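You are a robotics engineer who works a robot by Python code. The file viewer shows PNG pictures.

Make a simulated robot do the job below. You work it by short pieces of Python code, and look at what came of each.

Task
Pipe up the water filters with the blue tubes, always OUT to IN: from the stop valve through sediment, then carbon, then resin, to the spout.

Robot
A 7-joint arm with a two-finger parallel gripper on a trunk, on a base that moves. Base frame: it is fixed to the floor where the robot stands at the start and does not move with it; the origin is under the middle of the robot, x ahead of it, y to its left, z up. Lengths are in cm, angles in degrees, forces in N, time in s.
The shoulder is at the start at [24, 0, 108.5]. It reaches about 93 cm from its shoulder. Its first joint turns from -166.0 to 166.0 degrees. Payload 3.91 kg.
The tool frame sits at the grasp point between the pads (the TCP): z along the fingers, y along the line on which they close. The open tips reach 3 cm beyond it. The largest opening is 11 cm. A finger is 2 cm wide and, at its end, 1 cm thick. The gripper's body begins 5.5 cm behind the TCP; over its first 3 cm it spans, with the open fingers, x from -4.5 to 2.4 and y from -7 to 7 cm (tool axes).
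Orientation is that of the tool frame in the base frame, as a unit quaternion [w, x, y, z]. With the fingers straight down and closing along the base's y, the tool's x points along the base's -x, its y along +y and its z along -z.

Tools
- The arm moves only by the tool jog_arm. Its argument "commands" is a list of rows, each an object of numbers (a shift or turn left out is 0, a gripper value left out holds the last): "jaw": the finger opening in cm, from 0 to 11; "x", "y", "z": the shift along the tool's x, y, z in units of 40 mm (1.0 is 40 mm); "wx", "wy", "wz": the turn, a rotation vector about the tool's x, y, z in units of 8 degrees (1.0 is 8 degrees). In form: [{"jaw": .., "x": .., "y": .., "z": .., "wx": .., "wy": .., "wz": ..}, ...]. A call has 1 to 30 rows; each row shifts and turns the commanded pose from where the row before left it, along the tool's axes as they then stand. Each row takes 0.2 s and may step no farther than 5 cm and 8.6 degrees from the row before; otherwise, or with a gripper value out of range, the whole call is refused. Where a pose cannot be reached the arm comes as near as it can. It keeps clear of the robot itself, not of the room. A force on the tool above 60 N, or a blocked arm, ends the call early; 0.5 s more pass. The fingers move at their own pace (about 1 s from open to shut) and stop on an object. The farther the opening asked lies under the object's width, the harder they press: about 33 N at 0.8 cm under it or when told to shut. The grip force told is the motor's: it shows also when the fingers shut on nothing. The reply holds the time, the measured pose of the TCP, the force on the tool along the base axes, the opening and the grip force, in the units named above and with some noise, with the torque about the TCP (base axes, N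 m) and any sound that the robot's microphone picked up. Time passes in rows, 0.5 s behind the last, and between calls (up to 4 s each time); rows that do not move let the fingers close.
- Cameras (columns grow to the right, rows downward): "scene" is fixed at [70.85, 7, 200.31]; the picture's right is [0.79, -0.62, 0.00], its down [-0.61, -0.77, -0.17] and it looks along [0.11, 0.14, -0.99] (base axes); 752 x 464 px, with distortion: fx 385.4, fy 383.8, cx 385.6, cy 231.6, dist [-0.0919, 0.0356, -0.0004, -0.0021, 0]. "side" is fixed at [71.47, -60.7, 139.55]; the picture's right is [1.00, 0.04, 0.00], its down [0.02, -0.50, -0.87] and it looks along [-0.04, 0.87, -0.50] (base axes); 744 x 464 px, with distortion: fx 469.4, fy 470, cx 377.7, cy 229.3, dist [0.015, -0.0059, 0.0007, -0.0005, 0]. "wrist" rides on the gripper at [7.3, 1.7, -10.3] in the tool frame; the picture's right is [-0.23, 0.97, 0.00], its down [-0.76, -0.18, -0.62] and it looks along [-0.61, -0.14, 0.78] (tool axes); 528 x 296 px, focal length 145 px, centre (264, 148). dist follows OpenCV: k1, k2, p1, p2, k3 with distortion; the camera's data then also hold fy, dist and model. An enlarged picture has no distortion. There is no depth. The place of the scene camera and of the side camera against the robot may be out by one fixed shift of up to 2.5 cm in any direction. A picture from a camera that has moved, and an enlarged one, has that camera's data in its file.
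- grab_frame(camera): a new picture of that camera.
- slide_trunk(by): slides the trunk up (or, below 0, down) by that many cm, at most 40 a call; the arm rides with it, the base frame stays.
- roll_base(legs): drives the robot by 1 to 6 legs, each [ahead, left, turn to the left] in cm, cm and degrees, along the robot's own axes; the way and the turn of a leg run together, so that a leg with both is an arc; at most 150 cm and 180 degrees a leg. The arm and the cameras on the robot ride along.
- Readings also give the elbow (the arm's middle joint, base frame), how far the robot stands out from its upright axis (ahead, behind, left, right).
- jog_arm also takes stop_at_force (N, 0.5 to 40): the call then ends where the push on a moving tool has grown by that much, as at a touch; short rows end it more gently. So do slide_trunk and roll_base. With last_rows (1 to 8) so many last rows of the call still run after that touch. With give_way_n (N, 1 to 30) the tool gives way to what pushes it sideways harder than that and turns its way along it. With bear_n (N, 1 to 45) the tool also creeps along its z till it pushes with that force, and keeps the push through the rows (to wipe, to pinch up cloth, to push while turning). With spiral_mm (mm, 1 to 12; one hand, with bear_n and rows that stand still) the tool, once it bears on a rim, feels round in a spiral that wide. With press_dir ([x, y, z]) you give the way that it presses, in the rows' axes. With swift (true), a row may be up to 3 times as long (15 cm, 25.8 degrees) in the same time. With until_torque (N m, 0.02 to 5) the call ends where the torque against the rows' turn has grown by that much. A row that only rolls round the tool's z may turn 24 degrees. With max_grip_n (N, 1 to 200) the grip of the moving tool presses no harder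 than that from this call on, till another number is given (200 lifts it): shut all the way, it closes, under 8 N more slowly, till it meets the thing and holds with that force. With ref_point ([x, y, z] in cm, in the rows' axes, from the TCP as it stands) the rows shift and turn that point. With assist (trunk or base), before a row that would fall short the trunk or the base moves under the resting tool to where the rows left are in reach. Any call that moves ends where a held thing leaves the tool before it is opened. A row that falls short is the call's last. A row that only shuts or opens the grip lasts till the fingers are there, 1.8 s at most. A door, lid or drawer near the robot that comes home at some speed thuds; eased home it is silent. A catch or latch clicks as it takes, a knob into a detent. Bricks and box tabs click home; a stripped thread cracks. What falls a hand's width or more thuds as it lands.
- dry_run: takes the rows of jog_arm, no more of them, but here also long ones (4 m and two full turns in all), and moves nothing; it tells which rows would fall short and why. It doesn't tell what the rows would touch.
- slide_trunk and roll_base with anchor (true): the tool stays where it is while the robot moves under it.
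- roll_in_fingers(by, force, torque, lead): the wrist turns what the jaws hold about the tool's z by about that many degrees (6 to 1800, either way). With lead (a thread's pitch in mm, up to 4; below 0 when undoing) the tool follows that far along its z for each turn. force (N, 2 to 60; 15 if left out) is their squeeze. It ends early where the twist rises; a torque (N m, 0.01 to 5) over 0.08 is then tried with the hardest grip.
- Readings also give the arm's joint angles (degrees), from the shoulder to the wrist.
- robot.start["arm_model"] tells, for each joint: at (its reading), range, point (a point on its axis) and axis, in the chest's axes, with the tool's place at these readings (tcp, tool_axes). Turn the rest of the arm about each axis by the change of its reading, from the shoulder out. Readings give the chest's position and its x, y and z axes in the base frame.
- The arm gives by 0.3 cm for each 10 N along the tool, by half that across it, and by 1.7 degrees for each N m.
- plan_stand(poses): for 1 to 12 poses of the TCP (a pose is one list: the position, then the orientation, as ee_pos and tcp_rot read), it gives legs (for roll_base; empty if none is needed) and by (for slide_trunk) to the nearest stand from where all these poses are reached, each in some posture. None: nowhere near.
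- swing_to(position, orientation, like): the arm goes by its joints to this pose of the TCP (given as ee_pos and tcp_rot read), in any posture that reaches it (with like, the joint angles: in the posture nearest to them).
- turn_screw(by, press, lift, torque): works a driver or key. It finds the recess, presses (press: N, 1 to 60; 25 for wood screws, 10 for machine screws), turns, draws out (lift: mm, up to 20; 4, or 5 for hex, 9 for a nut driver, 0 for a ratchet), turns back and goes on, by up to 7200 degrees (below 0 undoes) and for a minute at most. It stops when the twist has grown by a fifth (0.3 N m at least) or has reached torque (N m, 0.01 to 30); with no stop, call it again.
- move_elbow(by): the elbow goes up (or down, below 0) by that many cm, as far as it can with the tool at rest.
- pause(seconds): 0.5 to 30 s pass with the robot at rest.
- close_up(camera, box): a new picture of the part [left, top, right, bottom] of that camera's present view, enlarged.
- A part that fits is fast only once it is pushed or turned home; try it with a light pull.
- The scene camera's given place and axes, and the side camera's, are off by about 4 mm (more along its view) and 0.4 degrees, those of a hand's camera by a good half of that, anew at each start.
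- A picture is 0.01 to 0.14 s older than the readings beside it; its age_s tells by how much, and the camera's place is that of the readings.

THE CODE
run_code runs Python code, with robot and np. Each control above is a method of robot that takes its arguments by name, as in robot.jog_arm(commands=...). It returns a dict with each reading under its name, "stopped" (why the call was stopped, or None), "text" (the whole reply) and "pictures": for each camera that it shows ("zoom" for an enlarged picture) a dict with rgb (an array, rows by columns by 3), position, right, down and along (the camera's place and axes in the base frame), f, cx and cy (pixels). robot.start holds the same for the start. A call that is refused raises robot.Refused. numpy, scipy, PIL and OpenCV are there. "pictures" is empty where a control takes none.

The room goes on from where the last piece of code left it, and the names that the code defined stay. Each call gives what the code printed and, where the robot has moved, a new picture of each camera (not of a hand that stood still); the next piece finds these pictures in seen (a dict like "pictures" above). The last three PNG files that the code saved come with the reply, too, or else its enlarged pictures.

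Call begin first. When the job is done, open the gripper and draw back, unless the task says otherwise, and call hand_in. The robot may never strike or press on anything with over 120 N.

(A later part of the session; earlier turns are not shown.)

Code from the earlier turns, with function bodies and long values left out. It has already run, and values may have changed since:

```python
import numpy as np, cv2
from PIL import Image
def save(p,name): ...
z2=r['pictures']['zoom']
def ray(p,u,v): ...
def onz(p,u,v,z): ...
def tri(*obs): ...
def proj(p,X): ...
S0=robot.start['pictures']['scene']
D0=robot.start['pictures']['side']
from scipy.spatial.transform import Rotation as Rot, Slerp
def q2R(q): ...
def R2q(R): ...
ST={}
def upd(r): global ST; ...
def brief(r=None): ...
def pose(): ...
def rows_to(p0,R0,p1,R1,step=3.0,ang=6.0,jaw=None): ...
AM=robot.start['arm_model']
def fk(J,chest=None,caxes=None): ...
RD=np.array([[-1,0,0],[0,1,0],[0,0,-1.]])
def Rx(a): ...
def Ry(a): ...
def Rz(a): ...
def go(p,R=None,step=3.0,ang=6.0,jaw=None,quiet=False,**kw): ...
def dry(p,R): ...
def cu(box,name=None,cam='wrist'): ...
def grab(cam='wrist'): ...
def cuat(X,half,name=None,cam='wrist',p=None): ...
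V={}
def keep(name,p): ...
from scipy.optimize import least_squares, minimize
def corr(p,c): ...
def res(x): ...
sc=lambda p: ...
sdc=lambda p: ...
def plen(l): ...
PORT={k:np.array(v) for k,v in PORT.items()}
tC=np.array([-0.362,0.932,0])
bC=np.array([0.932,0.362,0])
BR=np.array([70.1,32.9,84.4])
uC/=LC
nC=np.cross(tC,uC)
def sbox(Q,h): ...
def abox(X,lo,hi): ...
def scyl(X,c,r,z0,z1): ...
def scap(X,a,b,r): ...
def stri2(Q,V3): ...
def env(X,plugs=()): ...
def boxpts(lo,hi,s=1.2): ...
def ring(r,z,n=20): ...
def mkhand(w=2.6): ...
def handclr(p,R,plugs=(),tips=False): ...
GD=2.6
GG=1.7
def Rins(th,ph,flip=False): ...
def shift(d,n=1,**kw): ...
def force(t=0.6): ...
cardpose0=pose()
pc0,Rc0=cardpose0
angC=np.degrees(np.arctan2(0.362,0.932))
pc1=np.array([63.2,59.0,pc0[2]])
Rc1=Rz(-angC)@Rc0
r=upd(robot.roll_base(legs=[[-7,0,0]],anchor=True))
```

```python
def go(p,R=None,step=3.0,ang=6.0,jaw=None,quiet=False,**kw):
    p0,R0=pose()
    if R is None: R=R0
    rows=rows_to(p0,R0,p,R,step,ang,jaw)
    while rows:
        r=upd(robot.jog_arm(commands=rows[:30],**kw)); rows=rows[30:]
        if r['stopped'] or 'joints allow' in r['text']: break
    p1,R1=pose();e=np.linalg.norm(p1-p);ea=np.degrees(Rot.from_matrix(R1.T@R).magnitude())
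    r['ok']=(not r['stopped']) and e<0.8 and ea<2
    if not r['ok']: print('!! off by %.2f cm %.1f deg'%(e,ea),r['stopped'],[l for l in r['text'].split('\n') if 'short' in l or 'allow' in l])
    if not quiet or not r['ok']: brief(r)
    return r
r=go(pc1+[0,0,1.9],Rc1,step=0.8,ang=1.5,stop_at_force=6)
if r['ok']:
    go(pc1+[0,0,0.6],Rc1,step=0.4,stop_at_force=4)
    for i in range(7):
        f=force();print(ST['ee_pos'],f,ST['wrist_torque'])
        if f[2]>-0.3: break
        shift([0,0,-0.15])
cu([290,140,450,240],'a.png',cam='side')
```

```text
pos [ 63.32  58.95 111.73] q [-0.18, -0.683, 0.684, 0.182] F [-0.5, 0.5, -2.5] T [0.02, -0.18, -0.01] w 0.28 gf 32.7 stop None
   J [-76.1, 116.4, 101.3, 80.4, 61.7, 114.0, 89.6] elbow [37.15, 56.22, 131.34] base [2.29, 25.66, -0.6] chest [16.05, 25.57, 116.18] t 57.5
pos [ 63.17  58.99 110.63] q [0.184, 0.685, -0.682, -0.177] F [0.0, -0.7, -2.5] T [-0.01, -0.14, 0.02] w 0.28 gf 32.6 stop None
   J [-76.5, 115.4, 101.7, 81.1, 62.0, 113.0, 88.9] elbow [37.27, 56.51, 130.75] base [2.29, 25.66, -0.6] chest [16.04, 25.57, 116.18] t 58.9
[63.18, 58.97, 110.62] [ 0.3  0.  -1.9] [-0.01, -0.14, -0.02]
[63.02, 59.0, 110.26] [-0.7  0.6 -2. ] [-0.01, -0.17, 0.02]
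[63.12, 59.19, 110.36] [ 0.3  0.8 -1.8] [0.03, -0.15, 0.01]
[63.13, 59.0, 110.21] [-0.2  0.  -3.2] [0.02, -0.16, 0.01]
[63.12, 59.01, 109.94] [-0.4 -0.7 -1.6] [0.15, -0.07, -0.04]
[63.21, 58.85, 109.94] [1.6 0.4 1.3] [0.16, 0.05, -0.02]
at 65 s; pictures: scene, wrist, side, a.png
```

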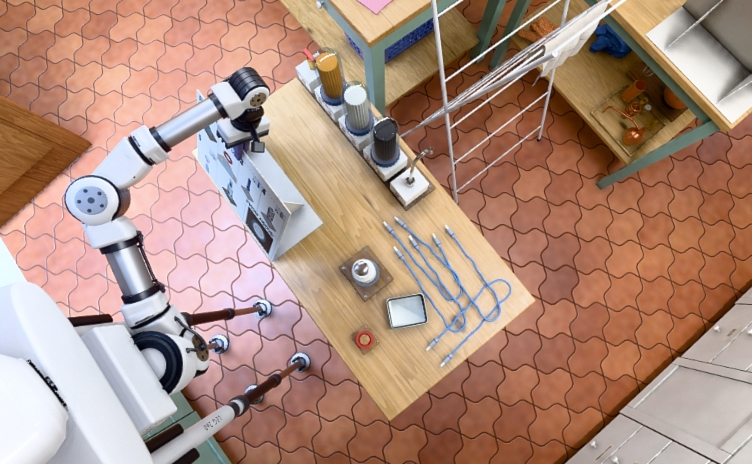

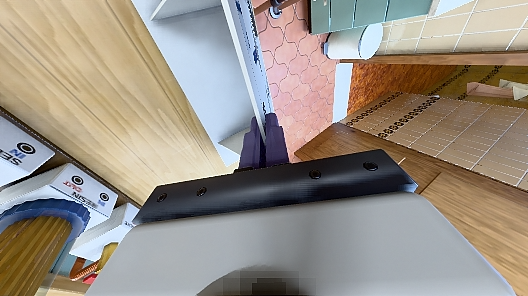

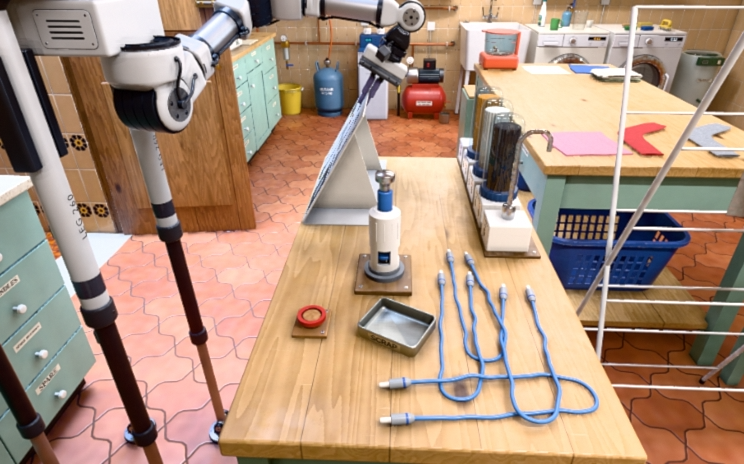

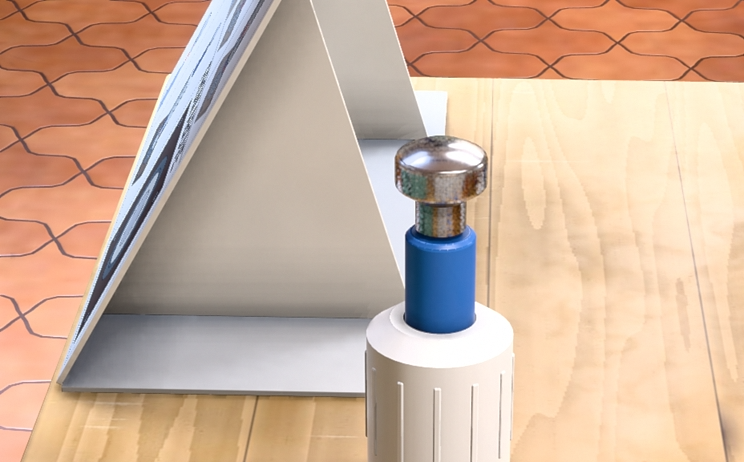

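```python
cardpose1=pose()
upd(robot.jog_arm(commands=[{'jaw':4.0}]))
p,R=pose();r=go(p-6.5*R[:,2],R,step=1.5,stop_at_force=5)
# card model at its parking place
Rp=Rz(-angC);BR0,tC0,bC0,uC0,nC0=BR.copy(),tC.copy(),bC.copy(),uC.copy(),nC.copy()
BR=Rp@(BR0-pc0)+pc1;tC=Rp@tC0;bC=Rp@bC0;uC=Rp@uC0;nC=Rp@nC0;print(BR,tC)
LIM=np.array(AM['range'])
def chest_of(b,z):
    Rb=Rz(b[2]);return np.array([b[0],b[1],z])+Rb@[13.85,0,0],Rb.T
def ik(p,R,J0,ch,ca,wJ=0.02):
    J0=np.clip(np.array(J0,float),LIM[:,0]+.01,LIM[:,1]-.01)
    def f(J):
        t,Rt,_,_=fk(J,ch,ca);return np.concatenate([t-p,np.degrees(Rot.from_matrix(Rt@R.T).as_rotvec())*0.3,(J-J0)*wJ*0.05])
    s=least_squares(f,J0,bounds=(LIM[:,0],LIM[:,1]),max_nfev=60);return s.x,np.linalg.norm(s.fun[:6])
def armclr(J,ch=None,ca=None,plugs=()):
    t,R,o,a=fk(J,ch,ca);S,E,W=o[1],o[3],o[5]
    s=np.linspace(0,1,13)[:,None]
    X=np.vstack([S+(E-S)*s,E+(W-E)*s]);rr=np.array([7,6.5,6,5.5,5,5,5,5,5.5,6,6.5,7,7]+[7,7,6.5,6,5.5,5,4.5,4.5,4.5,5,5,5.2,5.2])
    D=env(X);best=(1e9,)
    for k,d in D.items():
        d=d-rr;i=d.argmin()
        if d[i]<best[0]: best=(round(float(d[i]),1),k,int(i))
    return best
for k in PORT:
    print(k)
    for th in(20,25,30,35):
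        line=[]
        for ph in(-30,-15,0,15,30):
            R=Rins(th,ph);c=min(handclr(PORT[k]-[GG+b,0,0]-GD*R[:,2],R) for b in(0,3.0))
            line.append('%4.1f %s/%s'%(c[0],c[1][:4],c[2][:3]))
        print('  ',th,' | '.join(line))
```

```text
pos [ 66.4   59.02 115.48] q [0.184, 0.685, -0.681, -0.18] F [-1.3, -0.2, -0.3] T [0.01, 0.03, -0.01] w 3.96 gf 0.1 stop None
   J [-68.6, 120.6, 107.5, 69.9, 57.4, 115.9, 94.6] elbow [40.95, 53.25, 133.59] base [2.29, 25.66, -0.6] chest [16.11, 25.48, 116.17] t 70.2
[48.87 38.11 84.4 ] [0. 1. 0.]
spIN
   20  2.0 flus/wri |  4.0 spou/box |  4.0 spou/box |  3.1 hous/bod |  2.1 bloc/bod
   25  0.3 flus/wri |  3.2 flus/wri |  4.8 spou/box |  3.7 hous/bod |  2.8 bloc/bod
   30 -1.1 flus/wri |  2.2 flus/wri |  5.7 spou/box |  4.3 hous/bod |  3.5 bloc/bod
   35 -2.1 flus/wri |  1.7 flus/wri |  6.2 bloc/bod |  4.6 card/wri |  4.2 bloc/bod
cOUT
   20  2.2 bloc/bod |  1.8 hous/box |  0.9 hous/box |  0.9 hous/box |  0.9 hous/box
   25  2.9 bloc/bod |  2.6 hous/box |  1.8 hous/box |  1.8 hous/box |  1.8 hous/box
   30  3.5 bloc/bod |  3.3 hous/box |  2.6 hous/box |  2.6 hous/box |  2.6 hous/box
   35  4.2 bloc/bod |  4.1 hous/box |  3.5 hous/box |  3.5 hous/box |  3.5 hous/box
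cIN
   20  1.0 hous/box |  1.0 hous/box |  1.0 hous/box |  1.9 hous/box |  1.9 hous/box
   25  1.8 hous/box |  1.8 hous/box |  1.8 hous/box |  2.6 hous/box |  2.6 hous/box
   30  2.7 hous/box |  2.7 hous/box |  2.7 hous/box |  3.4 hous/box |  3.3 hous/box
   35  3.5 hous/box |  3.5 hous/box |  3.5 hous/box |  4.1 hous/box |  3.9 hous/box
sOUT
   20  2.0 hous/box |  1.9 hous/box |  1.0 hous/box |  1.0 hous/box |  1.0 hous/box
   25  2.7 hous/box |  2.6 hous/box |  1.8 hous/box |  1.8 hous/box |  1.8 hous/box
   30  3.4 hous/box |  3.4 hous/box |  2.7 hous/box |  2.7 hous/box |  2.7 hous/box
   35  4.0 hous/box |  4.1 card/wri |  3.5 hous/box |  3.5 hous/box |  3.5 hous/box
sIN
   20  1.0 hous/box |  1.0 hous/box |  1.0 hous/box |  1.9 hous/box |  1.9 hous/box
   25  1.9 hous/box |  1.9 hous/box |  1.9 hous/box |  2.6 hous/box |  2.6 hous/box
   30  2.7 hous/box |  2.7 hous/box |  2.7 hous/box |  3.4 hous/box |  3.3 hous/box
   35  3.5 hous/box |  3.5 hous/box |  3.5 hous/box |  4.1 card/wri |  3.9 hous/box
rOUT
   20  2.0 hous/box |  1.9 hous/box |  1.0 hous/box |  1.0 hous/box |  1.0 hous/box
   25  2.7 hous/box |  2.6 hous/box |  1.8 hous/box |  1.8 hous/box |  1.8 hous/box
   30  3.4 hous/box |  3.4 hous/box |  2.7 hous/box |  2.7 hous/box |  2.7 hous/box
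   35  4.1 hous/box |  4.0 card/wri |  3.5 hous/box |  3.5 hous/box |  3.5 hous/box
rIN
   20  1.0 hous/box |  1.0 hous/box |  1.0 hous/box |  1.9 hous/box |  1.4 valv/box
   25  1.9 hous/box |  1.9 hous/box |  1.8 hous/box |  2.6 hous/box |  2.2 valv/box
   30  2.7 hous/box |  2.7 hous/box |  2.7 hous/box |  3.4 hous/box |  3.0 valv/box
   35  3.5 hous/box |  3.5 hous/box |  3.5 hous/box |  4.0 fin2/cam |  3.8 valv/box
vOUT
   20  1.9 valv/box |  1.0 valv/box |  1.0 valv/box |  1.0 valv/box |  1.8 valv/box
   25  2.6 valv/box |  1.9 valv/box |  1.9 valv/box |  1.8 valv/box |  2.6 valv/box
   30  3.4 valv/box |  2.7 valv/box |  2.7 valv/box |  2.7 valv/box |  3.4 valv/box
   35  4.2 valv/box |  3.5 valv/box |  3.5 valv/box |  3.5 valv/box |  4.1 valv/box
at 70 s; pictures: scene, wrist, side
```

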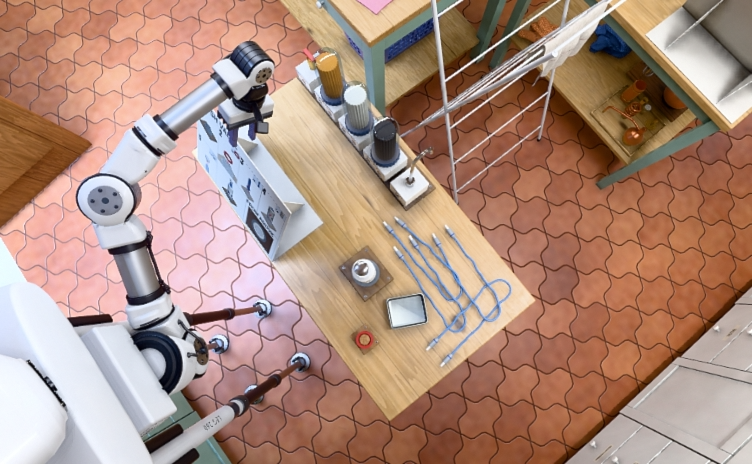

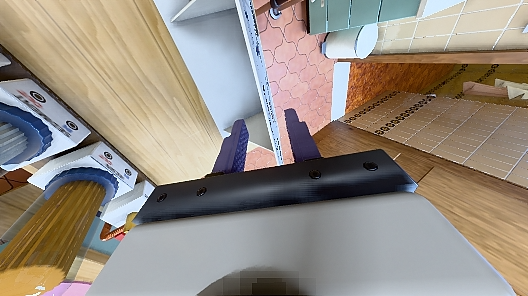

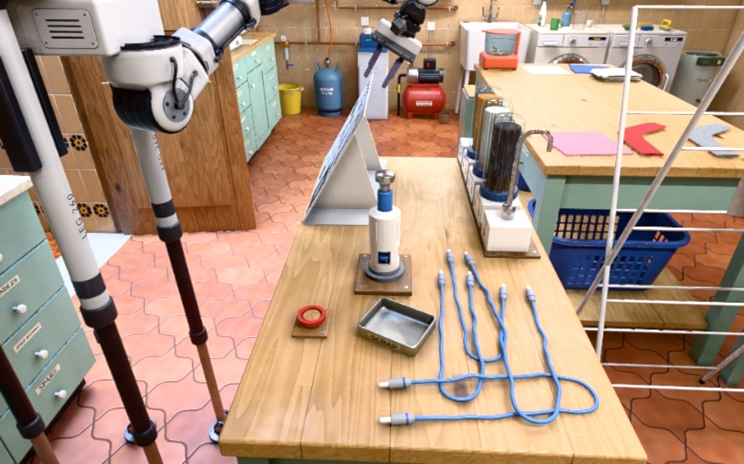

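```python
import time
def ikfix(p,R,J0,ch,ca,j3):
    idx=[0,1,3,4,5,6];lo=LIM[idx,0].copy();hi=LIM[idx,1].copy();lo[-1]=-270;hi[-1]=270
    def full(x): J=np.zeros(7);J[idx]=x;J[2]=j3;return J
    def f(x):
        t,Rt,_,_=fk(full(x),ch,ca);return np.concatenate([t-p,np.degrees(Rot.from_matrix(Rt@R.T).as_rotvec())*0.3])
    s=least_squares(f,np.clip(np.array(J0,float)[idx],lo+.1,hi-.1),bounds=(lo,hi),max_nfev=30);return full(s.x),np.linalg.norm(s.fun)
TH=24
t0=time.time()
R=Rins(TH,0)
for k in('sIN','vOUT'):
  p=PORT[k]-[GG+1.5,0,0]-GD*R[:,2]
  for dy in(-35,-15,5,20):
    ch,ca=chest_of([11,PORT[k][1]+dy,0],116)
    for j3 in(80,100,120,140):
        J,e=ikfix(p,R,[-50,110,j3,85,50,70,140],ch,ca,j3)
        if e<0.2: print(k,dy,np.round(J),fk(J,ch,ca)[2][3],armclr(J,ch,ca))
print(time.time()-t0)
```

```text
sIN -35 [-85.  70.  80.  91. 112.  76. 177.] [ 41.5   55.19 104.12] (-4.0, 'card', 20)
sIN -35 [-85.  90. 100.  91.  94.  56. 172.] [ 41.69  57.19 115.28] (-3.3, 'card', 20)
sIN -35 [-78. 108. 120.  91.  72.  37. 175.] [ 45.05  55.11 125.31] (0.5, 'card', 21)
sIN -35 [-67. 120. 140.  91.  42.  24. 192.] [ 49.64  50.79 131.56] (3.0, 'card', 22)
sIN -15 [-76.  60.  80. 113. 127.  89. 152.] [45.96 71.22 98.34] (-5.2, 'card', 18)
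sIN -15 [-76.  89. 100. 113. 111.  63. 137.] [ 47.09  75.69 114.83] (-3.0, 'card', 20)
sIN -15 [-66. 114. 120. 113.  99.  37. 128.] [ 51.05  71.2  129.21] (2.8, 'card', 21)
sIN 5 [-52.  57.  80. 118. 137.  99. 128.] [56.33 83.43 96.67] (-5.4, 'card', 14)
sIN 5 [-52.  89. 100. 118. 119.  73. 109.] [ 59.78  87.84 114.49] (-3.3, 'card', 16)
sIN 5 [-42. 116. 120. 118. 108.  47.  96.] [ 61.6   81.6  129.99] (5.5, 'card', 22)
sIN 20 [-29.  62.  80. 109. 138. 100. 112.] [64.57 89.2  99.61] (0.1, 'card', 9)
sIN 20 [-29.  89. 100. 109. 118.  78.  95.] [ 68.    91.11 115.03] (1.7, 'card', 16)
sIN 20 [-20. 113. 120. 109. 104.  54.  85.] [ 67.61  85.54 128.52] (6.8, 'card', 22)
vOUT -35 [-85.  70.  80.  91. 112.  76. 177.] [ 41.36  76.38 104.07] (-4.1, 'card', 20)
vOUT -35 [-85.  90. 100.  91.  94.  56. 172.] [ 41.55  78.4  115.28] (-3.2, 'card', 20)
vOUT -35 [-78. 108. 120.  91.  72.  37. 175.] [ 44.94  76.31 125.36] (0.4, 'card', 21)
vOUT -35 [-67. 120. 140.  91.  42.  24. 192.] [ 49.55  71.98 131.62] (2.9, 'card', 22)
vOUT -15 [-76.  59.  80. 113. 127.  89. 152.] [45.84 92.39 98.24] (0.4, 'card', 20)
vOUT -15 [-76.  89. 100. 113. 111.  63. 137.] [ 46.98  96.92 114.81] (0.8, 'card', 21)
vOUT -15 [-67. 114. 120. 113.  99.  37. 128.] [ 50.96  92.4  129.26] (3.0, 'card', 22)
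vOUT 5 [-52.  56.  80. 118. 137.  99. 128.] [ 56.24 104.6   96.56] (5.3, 'card', 22)
vOUT 5 [-52.  89. 100. 118. 119.  73. 108.] [ 59.73 109.07 114.47] (5.6, 'card', 22)
vOUT 5 [-42. 116. 120. 118. 108.  47.  95.] [ 61.56 102.8  130.04] (6.1, 'card', 22)
vOUT 20 [-29.  62.  80. 110. 138. 100. 112.] [ 64.52 110.39  99.53] (7.2, 'card', 23)
vOUT 20 [-29.  89. 100. 109. 118.  78.  95.] [ 67.99 112.32 115.02] (7.4, 'card', 23)
vOUT 20 [-20. 113. 120. 109. 104.  54.  85.] [ 67.59 106.73 128.56] (7.3, 'card', 23)
1.1032600402832031
at 70 s; pictures: none, as the robot has not moved
```

```python
r=go([72,52,121],Rz(90)@RD)
if r['ok']: r=go([76,0,124],Rz(45)@RD)
if r['ok']:
    r=upd(robot.roll_base(legs=[[8,-5,0.6]]));brief()
    J=np.array(ST['joint angles']);Jl=J.copy();Jl[4]-=180;Jl[5]*=-1;Jl[6]-=180;print(Jl)
    p,R=pose()
    try:
        r=upd(robot.swing_to(position=p.tolist(),orientation=R2q(R),like=Jl.tolist()));brief();print(r['text'][:300])
    except robot.Refused as e: print('refused',e)
```

```text
!! off by 9.27 cm 25.8 deg None ["out of reach, approached as far as the arm can: row 1 (row 1: the arm would meet the robot's body; short by 0.8 cm and 2.0 degrees)", "joints allow a turn about the tool's z of: [80.0, 0.0]"]
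pos [ 67.05  58.14 116.13] q [0.159, 0.691, -0.688, -0.157] F [0.2, 0.6, 0.0] T [-0.01, -0.04, 0.02] w 3.96 gf 0.1 stop None
   J [-69.6, 122.7, 106.6, 71.5, 55.4, 112.6, 93.7] elbow [40.22, 53.11, 134.57] base [2.29, 25.66, -0.6] chest [16.1, 25.55, 115.94] t 70.8
at 71 s; pictures: scene, wrist, side
```

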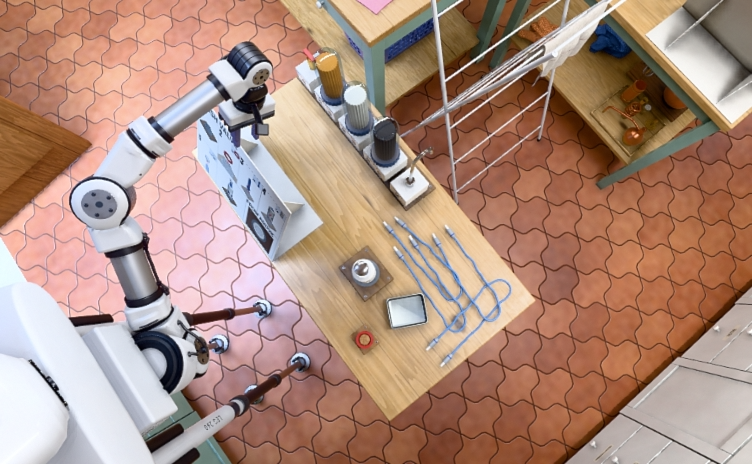

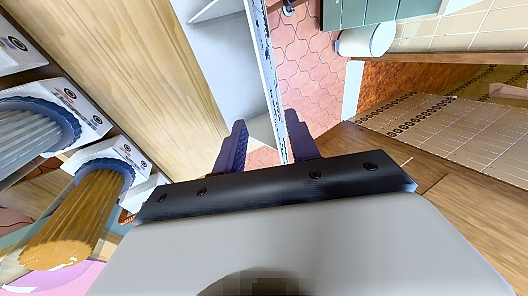

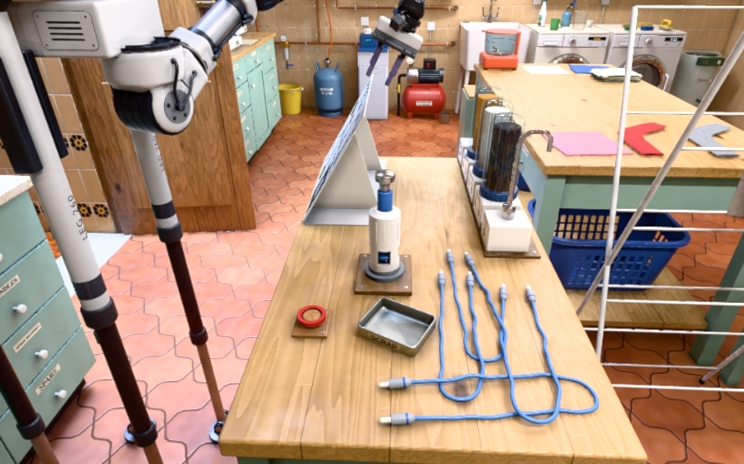

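```python
r=go([74,56,116.5],Rz(90)@RD,step=1.2,ang=3)
if r['ok']: r=go([76,30,121],Rz(75)@RD,step=2,ang=4)
if r['ok']: r=go([76,0,123],Rz(45)@RD,step=2,ang=4)
if r['ok']:
    r=upd(robot.roll_base(legs=[[8,-5,0.6]]));brief()
    J=np.array(ST['joint angles']);Jl=J.copy();Jl[4]-=180;Jl[5]*=-1;Jl[6]-=180;print(Jl)
```

```text
pos [ 74.01  56.05 116.43] q [-0.002, -0.706, 0.708, -0.001] F [-0.3, 0.3, 0.0] T [-0.02, 0.02, 0.03] w 3.96 gf 0.0 stop None
   J [-74.6, 114.2, 87.7, 77.4, 66.6, 97.2, 85.0] elbow [38.22, 55.86, 131.11] base [2.29, 25.67, -0.6] chest [16.08, 25.48, 116.28] t 73.1
pos [ 76.28  29.83 120.91] q [0.001, -0.608, 0.794, 0.004] F [-0.1, -0.3, -0.3] T [0.02, 0.02, 0.03] w 3.96 gf 0.0 stop None
   J [-55.1, 116.3, 77.9, 88.8, 63.7, 101.8, 65.6] elbow [47.21, 49.82, 132.77] base [2.29, 25.66, -0.6] chest [16.09, 25.46, 116.18] t 76.4
pos [ 75.78   0.   123.14] q [0.0, -0.382, 0.924, -0.002] F [0.4, -0.9, 0.0] T [0.02, 0.01, 0.01] w 3.96 gf 0.2 stop None
   J [-14.3, 117.7, 82.6, 72.9, 65.0, 104.1, 71.3] elbow [57.53, 29.6, 133.27] base [2.29, 25.66, -0.6] chest [16.09, 25.43, 116.18] t 79.8
pos [ 84.22  -4.23 123.04] q [0.001, -0.387, 0.922, -0.002] F [0.5, -0.3, -0.4] T [-0.01, 0.03, 0.01] w 3.96 gf 0.0 stop None
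   J [-14.3, 117.7, 82.5, 72.9, 65.1, 104.0, 71.2] elbow [65.87, 25.41, 133.28] base [10.23, 20.71, 0.1] chest [24.31, 20.5, 116.2] t 81.3
[ -14.3  117.7   82.5   72.9 -114.9 -104.  -108.8]
at 81 s; pictures: scene, wrist, side
```

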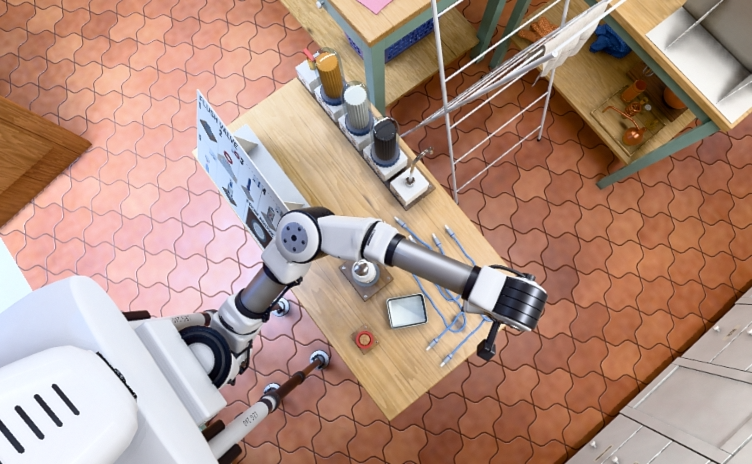

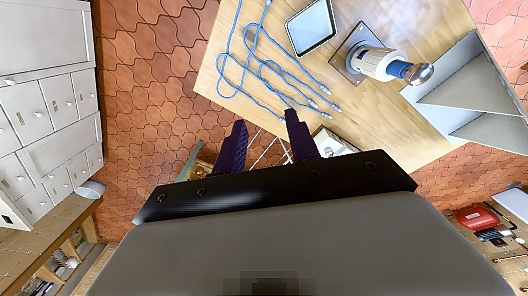

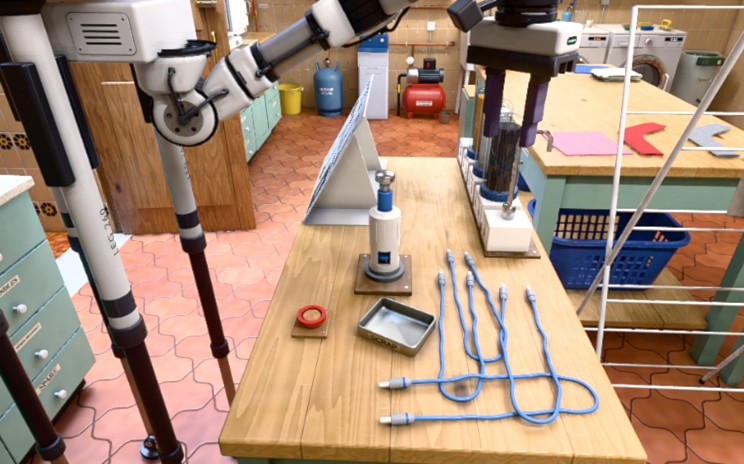

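```python
for v in(10,120,200):
    # rack post: intersect side ray with the plane through the post seen in the scene camera
    s_=sc(S0);o1,d1=ray(s_,434,5);_,d2=ray(s_,455,198);n=np.cross(d1,d2)
    u={10:635,120:623,200:613}[v];o,d=ray(sdc(D0),u,v);print(o+d*((o1-o)@n)/(d@n))
r=go([76,-4,122],Rz(45)@RD,step=2)
J=np.array(ST['joint angles']);Jl=J.copy();Jl[4]-=180;Jl[5]*=-1;Jl[6]-=180;print(Jl)
for s in np.linspace(0,1,7): print(fk(J+(Jl-J)*s)[0])
p,R=pose()
try:
    r=upd(robot.swing_to(position=p.tolist(),orientation=R2q(R),like=Jl.tolist()));brief();print(r['text'][:300])
except robot.Refused as e: print('refused',e)
```

```text
[127.83  69.33 128.38]
[127.9   60.88 103.69]
[126.97  53.02  84.91]
pos [ 76.04  -3.99 122.16] q [0.002, -0.383, 0.924, 0.0] F [-0.2, -0.9, 0.1] T [-0.04, 0.03, -0.01] w 3.96 gf 0.0 stop None
   J [-21.1, 116.5, 74.8, 91.6, 62.4, 102.9, 58.1] elbow [65.16, 29.1, 132.82] base [10.27, 20.69, 0.1] chest [24.3, 20.5, 116.16] t 82.7
[ -21.1  116.5   74.8   91.6 -117.6 -102.9 -121.9]
[ 76.04  -4.13 122.13]
[ 69.22 -16.99 128.17]
[ 70.3  -23.75 140.75]
[ 80.54 -23.63 147.18]
[ 89.79 -19.23 140.76]
[ 87.8  -12.68 128.18]
[ 76.03  -4.13 122.14]
pos [ 76.02  -3.91 122.19] q [0.002, -0.382, 0.924, 0.0] F [0.3, 0.5, -0.3] T [-0.01, -0.02, 0.01] w 3.96 gf 0.0 stop None
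   J [-20.4, 114.2, 72.8, 91.6, -115.3, -105.0, -122.8] elbow [65.85, 28.91, 131.98] base [10.27, 20.69, 0.1] chest [24.28, 20.51, 116.21] t 90.2
clock: 90.2
ee_pos: [76.02, -3.91, 122.19]
tcp_rot: [0.002, -0.382, 0.924, 0.0]
ft_force: [0.3, 0.5, -0.3]
wrist_torque: [-0.01, -0.02, 0.01]
grip_width: 3.96
grip_force: 0.0
joint angles: [-20.4, 114.2, 72.8, 91.6, -115.3, -105.0, -122.8]
elbow: [65.85, 28.91, 131.98]
trunk travel left (down, up):
at 90 s; pictures: scene, wrist, side
```

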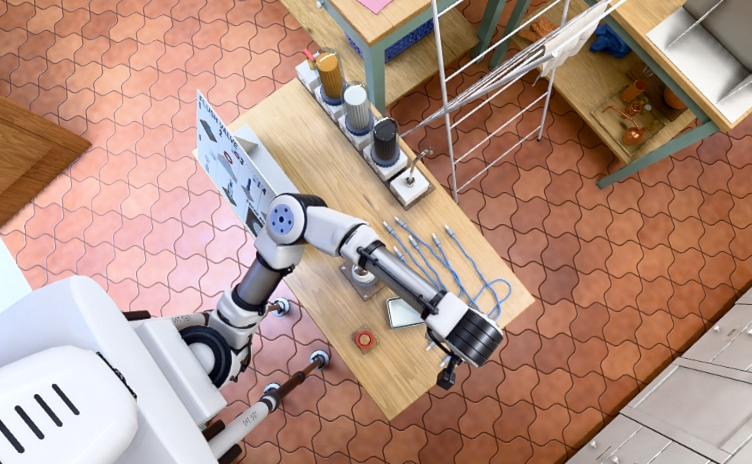

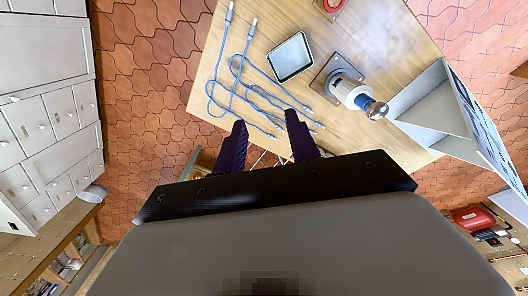

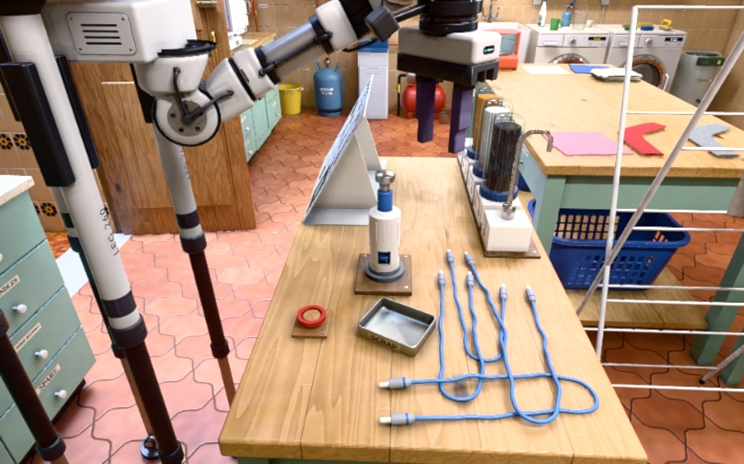

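```python
ZP=84.95
def Rpick(yaw,th=None): return Rz(yaw)@Ry(-(TH if th is None else th))@RD
def postures(p,R,base=None,j3s=(80,100,120),z=116.1):
    if base is None: ch,ca=ST['chest position'],ST['chest axes']
    else: ch,ca=chest_of(base,z)
    for j3 in j3s:
        J,e=ikfix(p,R,[-30,105,j3,90,-100,-70,-60],ch,ca,j3)
        print('  ',base,np.round(J),'err %.1f'%e,fk(J,ch,ca)[2][3],armclr(J,ch,ca))
a=onz(sc(z2),233,43,ZP);b=onz(sc(z2),262,70,ZP);yaw=np.degrees(np.arctan2(*(a-b)[1::-1]));print(a,b,yaw)
R=Rpick(yaw);G=a-(a-b)/np.linalg.norm(a-b)*3.1;p=G-GD*R[:,2]
print(handclr(p,R))
for base in([10,20,0],[10,5,0],[10,-10,0]): postures(p,R,base)
```

```text
[85.72 25.96 84.95] [86.44 21.14 84.95] 98.48931181160526
(4.21, 'blocks', 'body')
   [10, 20, 0] [ -41.   65.   80.   93.  -52. -115. -141.] err 1.6 [ 60.86  39.12 101.5 ] (-6.5, 'card', 11)
   [10, 20, 0] [ -39.   85.  100.   92.  -74. -101. -152.] err 0.0 [ 63.74  40.05 112.48] (-5.1, 'card', 12)
   [10, 20, 0] [ -33.  104.  120.   92.  -93.  -82. -154.] err 0.0 [ 65.29  36.48 123.05] (5.2, 'card', 11)
   [10, 5, 0] [ -55.   65.   80.   91.  -45. -114. -125.] err 0.0 [ 55.61  29.92 101.48] (-1.2, 'flush', 18)
   [10, 5, 0] [ -55.   85.  100.   91.  -68.  -98. -136.] err 0.0 [ 57.29  32.31 112.51] (0.7, 'flush', 19)
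   [10, 5, 0] [ -48.  104.  120.   91.  -88.  -78. -140.] err 0.0 [ 59.72  29.34 122.94] (3.7, 'flush', 20)
   [10, -10, 0] [ -64.   69.   80.   80.  -45. -104. -108.] err 0.0 [ 51.85  18.85 103.78] (-5.1, 'flush', 18)
   [10, -10, 0] [ -64.   86.  100.   80.  -66.  -90. -118.] err 0.0 [ 52.74  20.67 112.8 ] (-2.6, 'flush', 19)
   [10, -10, 0] [ -58.  101.  120.   80.  -85.  -74. -122.] err 0.0 [ 55.19  18.73 121.34] (1.7, 'flush', 20)
at 90 s; pictures: none, as the robot has not moved
```

```python
def lerp(p0,R0,p1,R1,s):
    rv=Rot.from_matrix(R0.T@R1).as_rotvec();return p0+(np.array(p1,float)-p0)*s,R0@Rot.from_rotvec(rv*s).as_matrix()
def pred(p,R,dj=0):
    J=ST['joint angles'];Jn,e=ikfix(p,R,J,ST['chest position'],ST['chest axes'],J[2]+dj);return Jn,e,armclr(Jn)
def elbow_up(by=6):
    r=upd(robot.move_elbow(by=by));print('   elbow ->',r['elbow'],'J',r['joint angles'],r['stopped']);return r
def sgo(p,R=None,step=2.0,ang=4.0,chunk=4,hmin=0.8,amin=2.5,quiet=False,**kw):
    p=np.array(p,float);p0,R0=pose()
    if R is None:R=R0
    n=max(1,int(np.ceil(max(np.linalg.norm(p-p0)/step,np.degrees(Rot.from_matrix(R0.T@R).magnitude())/ang)/chunk)))
    c=min(handclr(*lerp(p0,R0,p,R,s)) for s in np.linspace(0,1,3*n+1)[1:])
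    if c[0]<hmin: print('!! hand clearance',c);return False
    for i in range(1,n+1):
        pi,Ri=lerp(p0,R0,p,R,i/n)
        Jn,e,c=pred(pi,Ri,-6)
        if c[0]<amin+1.5:
            elbow_up(6);Jn,e,c=pred(pi,Ri,-3)
            if c[0]<amin: print('!! arm clearance',c,Jn,e);brief();return False
        r=go(pi,Ri,step=step,ang=ang,quiet=True,**kw)
        if not r['ok']: return False
    if not quiet: brief();print('   clr',armclr(ST['joint angles']),handclr(*pose()))
    return True
pC1=p.copy();RC1=R.copy()
ok=sgo([84,6,112],Rpick(70,15),jaw=3.6)
if ok: ok=sgo(pC1+[0,0,7],RC1)
w=grab();keep('g1',cuat(G,45,'a.png',p=w));print(proj(V['g1'],G))
```

```text
pos [ 83.77   5.81 111.84] q [0.108, -0.567, 0.813, 0.073] F [0.2, 0.1, -0.3] T [0.0, 0.01, -0.01] w 3.62 gf 0.0 stop None
   J [-27.4, 112.7, 87.6, 94.8, -102.3, -101.2, -136.4] elbow [65.16, 32.71, 129.66] base [10.27, 20.69, 0.1] chest [24.34, 20.57, 116.09] t 93.5
   clr (12.3, 'card', 10) (15.11, 'flush', 'body')
   elbow -> [62.98, 31.28, 135.26] J [-26.8, 123.3, 97.8, 94.8, -111.8, -90.9, -133.3] None
   elbow -> [62.49, 32.58, 135.07] J [-29.4, 123.8, 106.7, 97.6, -111.1, -85.6, -139.2] None
   elbow -> [62.69, 33.84, 133.51] J [-30.1, 120.9, 115.3, 98.0, -108.2, -81.5, -145.7] None
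pos [86.14 21.86 94.27] q [-0.134, 0.744, -0.636, -0.158] F [0.0, 0.0, -0.3] T [0.0, 0.01, 0.01] w 3.62 gf 0.1 stop None
   J [-35.1, 108.7, 113.0, 95.3, -96.7, -87.9, -153.8] elbow [64.6, 37.98, 126.25] base [10.27, 20.69, 0.1] chest [24.15, 20.59, 116.04] t 100.6
   clr (7.9, 'card', 11) (6.9, 'spout', 'body')
[264.62 146.57]
at 101 s; pictures: scene, wrist, side, a.png
```

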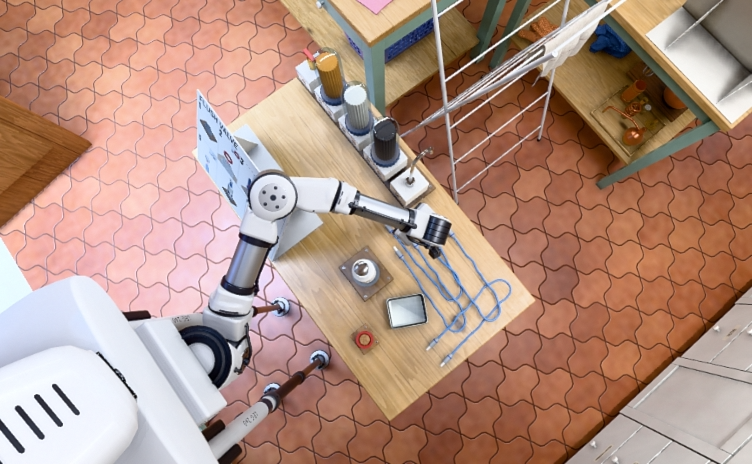

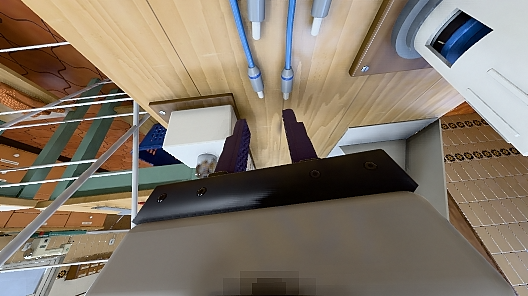

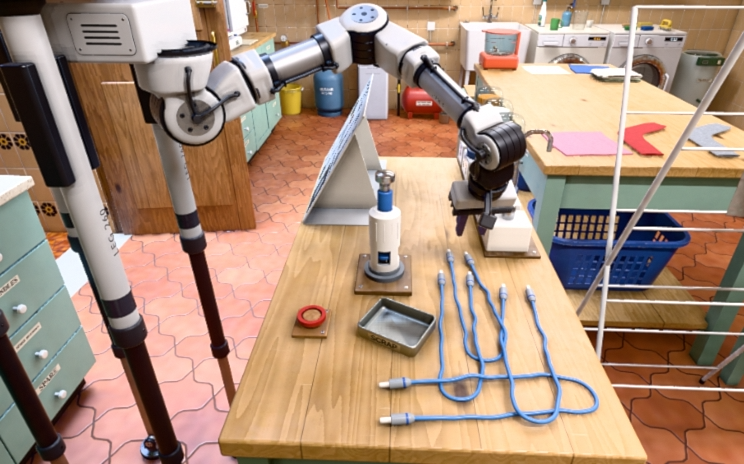

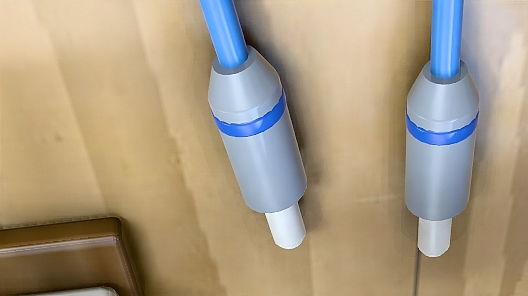

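```python
def projs(p,X):
    d=np.asarray(X,float)-np.array(p['position']);z=d@p['along']
    return np.stack([p['cx']+p['f']*(d@p['right'])/z,p['cy']+p['f']*(d@p['down'])/z],-1)
PM=dict(stem=1.4,rs=0.33,r=0.75,b0=1.9,b1=2.2,L=2.45,end=3.2,re=0.42)
def circ(c,d,r,n=48):
    d=d/np.linalg.norm(d);a=np.cross(d,[0.1,0.2,1.]);a/=np.linalg.norm(a);b=np.cross(d,a);t=np.linspace(0,2*np.pi,n)
    return c+r*(np.cos(t)[:,None]*a+np.sin(t)[:,None]*b)
def plugcircs(F,d):
    m=PM;return [circ(F-d*s,d,r) for s,r in((-m['stem'],m['rs']),(0,m['r']),(m['b0'],m['r']),(m['L'],m['r']),(m['end'],m['re']))]
def overlay(p,curves,name,scale=2,pts=()):
    im=cv2.resize(np.ascontiguousarray(p['rgb']).astype(np.uint8),None,fx=scale,fy=scale,interpolation=cv2.INTER_CUBIC)
    for c in curves:
        uv=(projs(p,c)+0.5)*scale-0.5;cv2.polylines(im,[np.round(uv*16).astype(np.int32)],False,(255,0,0),1,cv2.LINE_AA,4)
    for X in pts:
        uv=(projs(p,np.array([X]))[0]+0.5)*scale-0.5;cv2.drawMarker(im,tuple(int(round(x)) for x in uv),(0,255,0),cv2.MARKER_CROSS,12,1)
    Image.fromarray(im).save(name)
g=V['g1']
for z in(84.7,84.95):
  for pts_ in([(289,238),(278,192),(232,62)],[(434,246),(437,197),(445,72)]):
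    t_,f_,e_=[onz(g,*q,z) for q in pts_];print(z,t_,f_,e_,np.linalg.norm(t_-f_),np.linalg.norm(f_-e_))
print('width',np.linalg.norm(onz(g,405,160,ZP)-onz(g,476,160,ZP)),np.linalg.norm(onz(g,419,235,ZP)-onz(g,451,235,ZP)),np.linalg.norm(onz(g,432,30,ZP)-onz(g,462,30,ZP)))
cs=[]
for pts_ in([(289,238),(278,192),(232,62)],[(434,246),(437,197),(445,72)]):
    t_,f_,e_=[onz(g,*q,ZP) for q in pts_];d=(t_-e_)/np.linalg.norm(t_-e_);cs+=plugcircs(f_,d)
overlay(g,cs,'a.png')
```

```text
84.7 [85.84 25.65 84.7 ] [85.99 24.29 84.7 ] [86.63 21.15 84.7 ] 1.3692626973597513 3.202922728105894
84.7 [82.27 26.39 84.7 ] [82.32 24.91 84.7 ] [82.42 21.83 84.7 ] 1.4893089299617464 3.0745960098871112
84.95 [85.84 25.42 84.95] [86.   24.08 84.95] [86.63 20.99 84.95] 1.3479213211540138 3.153001862642899
84.95 [82.33 26.15 84.95] [82.38 24.69 84.95] [82.48 21.66 84.95] 1.466096508983537 3.0266752491345073
width 1.59204946018402 0.7906056853659426 0.5795355110126859
at 101 s; pictures: a.png
```

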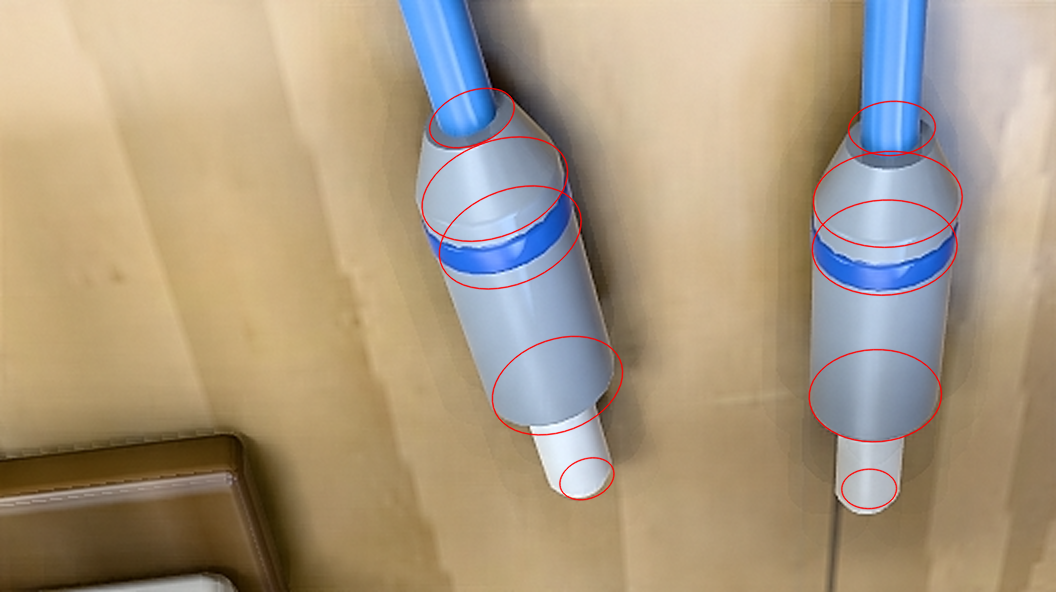

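```python
PM.update(stem=1.5,rs=0.39,L=2.35,end=3.0,b0=1.85)
yaw=100.0;d=Rz(yaw)@[1,0,0];F=np.array([86.0,24.0,ZP]);GG=1.6
R=Rpick(yaw);G=F-GG*d;p=G-GD*R[:,2];print(p)
sgo(p+[0,0,1.5],R,jaw=2.8,step=1.5)
keep('g2',cuat(G,45,'a.png'))
r=go(p-[0,0,0.8],R,step=0.1,stop_at_force=2.5,quiet=True)
print(force());brief()
pt,Rt=pose();print('lowest tip corner',(pt+Rt@[1,0,3]),(pt+Rt@[0,0,3]))
keep('g3',cuat(G,45,'b.png'))
cuat(G,40,'c.png',cam='side')
```

```text
[86.46 21.38 87.33]
   elbow -> [64.04, 33.57, 131.95] J [-28.4, 119.2, 126.7, 95.3, -108.2, -76.1, -151.1] None
pos [86.55 21.54 88.78] q [-0.134, 0.747, -0.631, -0.16] F [0.3, 0.6, 0.2] T [0.0, 0.01, -0.02] w 2.76 gf 0.0 stop None
   J [-30.5, 106.9, 121.5, 92.5, -96.9, -80.8, -155.4] elbow [65.78, 36.0, 124.86] base [10.27, 20.69, 0.1] chest [24.25, 20.54, 116.22] t 102.8
   clr (7.0, 'card', 11) (5.19, 'blocks', 'body')
!! off by 0.60 cm 0.1 deg stopped in row 18: the force on the tool changed by as much as was asked; the commanded pose now lies on the row's line, as far along as the tool got ["joints allow a turn about the tool's z of: [320.0, -10.0]"]
pos [86.59 21.51 87.1 ] q [-0.134, 0.75, -0.628, -0.16] F [-0.8, 0.1, 0.3] T [-0.02, -0.01, 0.0] w 2.8 gf 0.0 stop stopped in row 18: the force on the tool changed by as much as was asked; the commanded pose now lies on the row's line, as far along as the tool got
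   J [-30.0, 105.1, 122.2, 91.5, -95.8, -80.3, -156.2] elbow [66.28, 35.91, 123.56] base [10.27, 20.69, 0.1] chest [24.25, 20.53, 116.22] t 106.9
[-0.7  0.  -0.3]
pos [86.59 21.51 87.1 ] q [-0.134, 0.75, -0.628, -0.16] F [-0.7, 0.0, -0.3] T [0.02, -0.02, 0.02] w 2.77 gf 0.0 stop None
   J [-30.0, 105.1, 122.2, 91.5, -95.8, -80.3, -156.2] elbow [66.28, 35.91, 123.56] base [10.27, 20.69, 0.1] chest [24.26, 20.53, 116.22] t 107.5
lowest tip corner [86.54 21.82 83.95] [86.38 22.72 84.36]
at 107 s; pictures: scene, wrist, side, a.png, b.png, c.png
```

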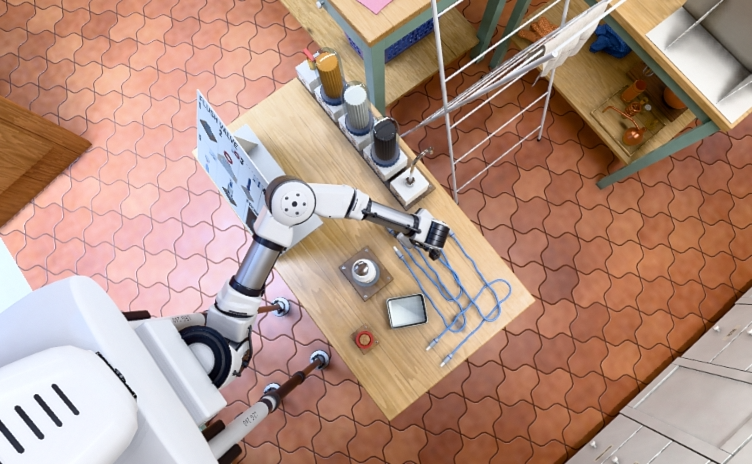

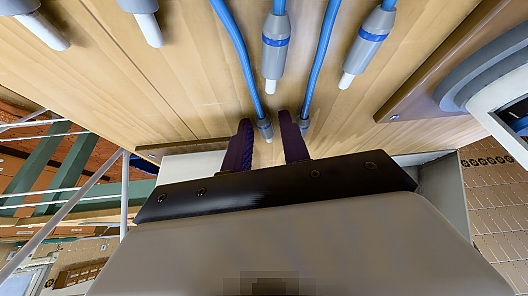

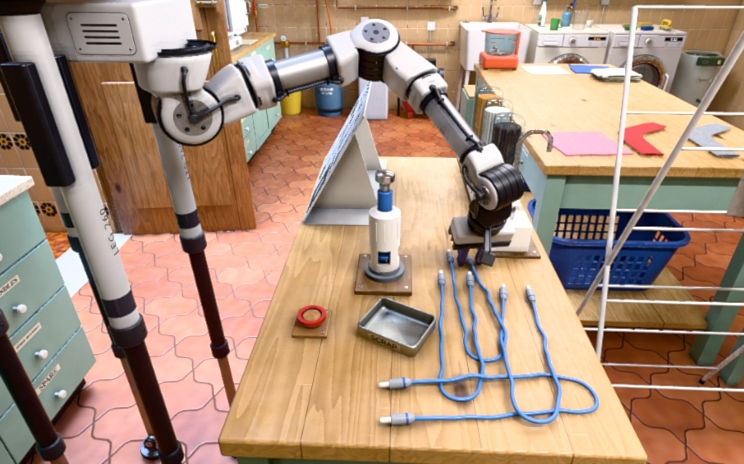

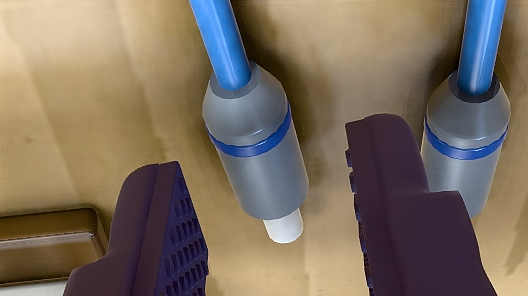

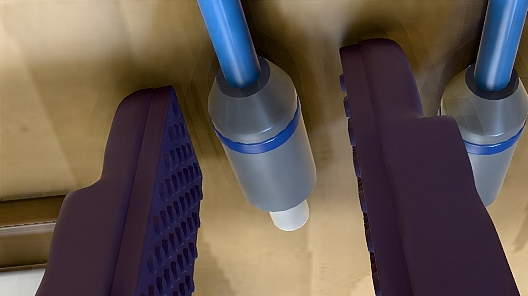

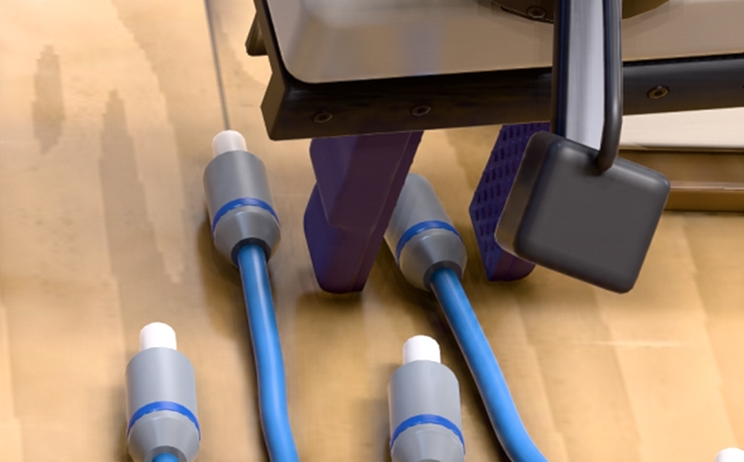

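```python
print(tri((V['g1'],229.5,61),(V['g2'],235,80),(V['g3'],241.5,76)))
print(tri((V['g1'],445,72),(V['g2'],474,86),(V['g3'],492,81)))
ZT=83.9;ZP=84.68
e_=onz(V['g3'],241.5,76,ZP);t_=onz(V['g3'],290,214,ZP);print(e_,t_,np.linalg.norm(t_-e_))
d=(t_-e_)/np.linalg.norm(t_-e_);print(np.degrees(np.arctan2(d[1],d[0])))
F=e_+3*d;print('F in tool',Rt.T@(F-pt),'G',Rt.T@(F-1.6*d-pt))
overlay(V['g3'],plugcircs(F,d),'a.png',pts=[pt+Rt@[sx,sy*1.39,3] for sx in(-1,1) for sy in(-1,1)])
```

```text
(array([86.62, 21.47, 84.15]), [0.08, 0.03, 0.09])
(array([82.26, 22.14, 84.22]), [0.05, 0.04, 0.09])
[86.55 20.79 84.68] [85.78 25.15 84.68] 4.43029549838864
100.00380516498048
F in tool [-1.11  0.16  3.15] G [0.35 0.16 2.49]
at 107 s; pictures: a.png
```

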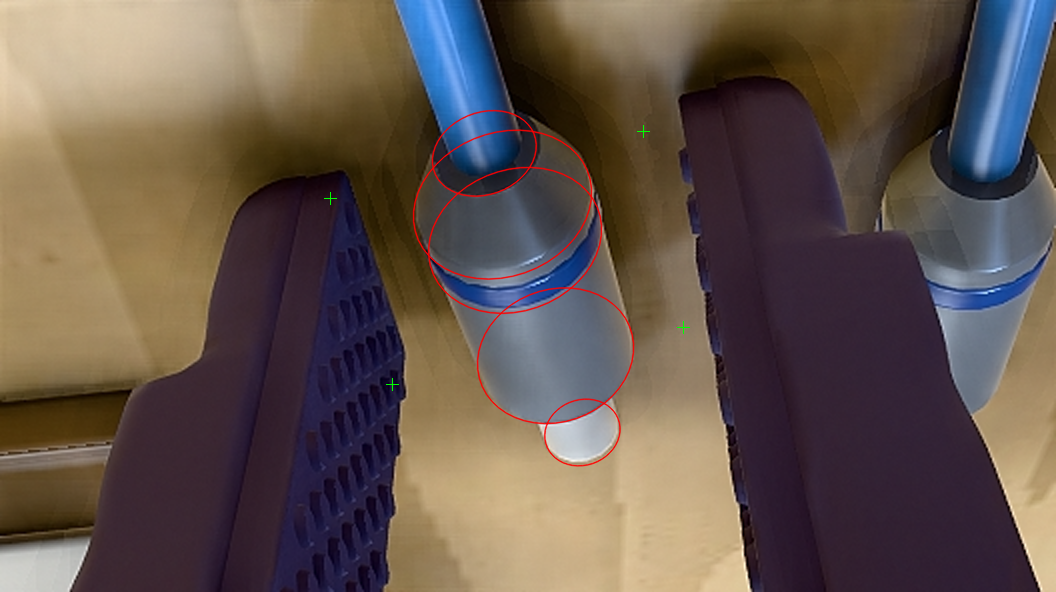

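```python
def grip():
    upd(robot.jog_arm(commands=[{'jaw':1.9}]));r=upd(robot.jog_arm(commands=[{'jaw':0.0}]));brief()
def inhand(name,key=None,half=44):
    p,R=pose();g=cuat(p+R@[0,0,2.6],half,name)
    return keep(key or 'ih',g)
grip()
g=inhand('a.png','g4')
p,R=pose();r=go(p+[0,-0.5,5],R,step=1.0)
g=inhand('b.png','g5')
p,R=pose();cuat(p+R@[0,-4,2.6],70,'c.png',cam='side')
```

```text
pos [86.59 21.51 87.1 ] q [-0.134, 0.75, -0.628, -0.16] F [1.2, 0.9, 0.1] T [-0.02, -0.03, 0.0] w 1.35 gf 32.9 stop None
   J [-30.0, 105.1, 122.2, 91.5, -95.8, -80.3, -156.2] elbow [66.28, 35.91, 123.56] base [10.27, 20.69, 0.1] chest [24.26, 20.53, 116.22] t 108.6
pos [86.45 21.01 92.08] q [-0.134, 0.75, -0.628, -0.16] F [-0.2, 1.0, 0.2] T [0.02, 0.03, -0.02] w 1.35 gf 32.9 stop None
   J [-31.6, 109.0, 117.9, 93.3, -98.7, -84.2, -155.1] elbow [65.56, 36.25, 126.59] base [10.27, 20.69, 0.1] chest [24.24, 20.53, 116.22] t 110.2
at 110 s; pictures: scene, wrist, side, a.png, b.png, c.png
```

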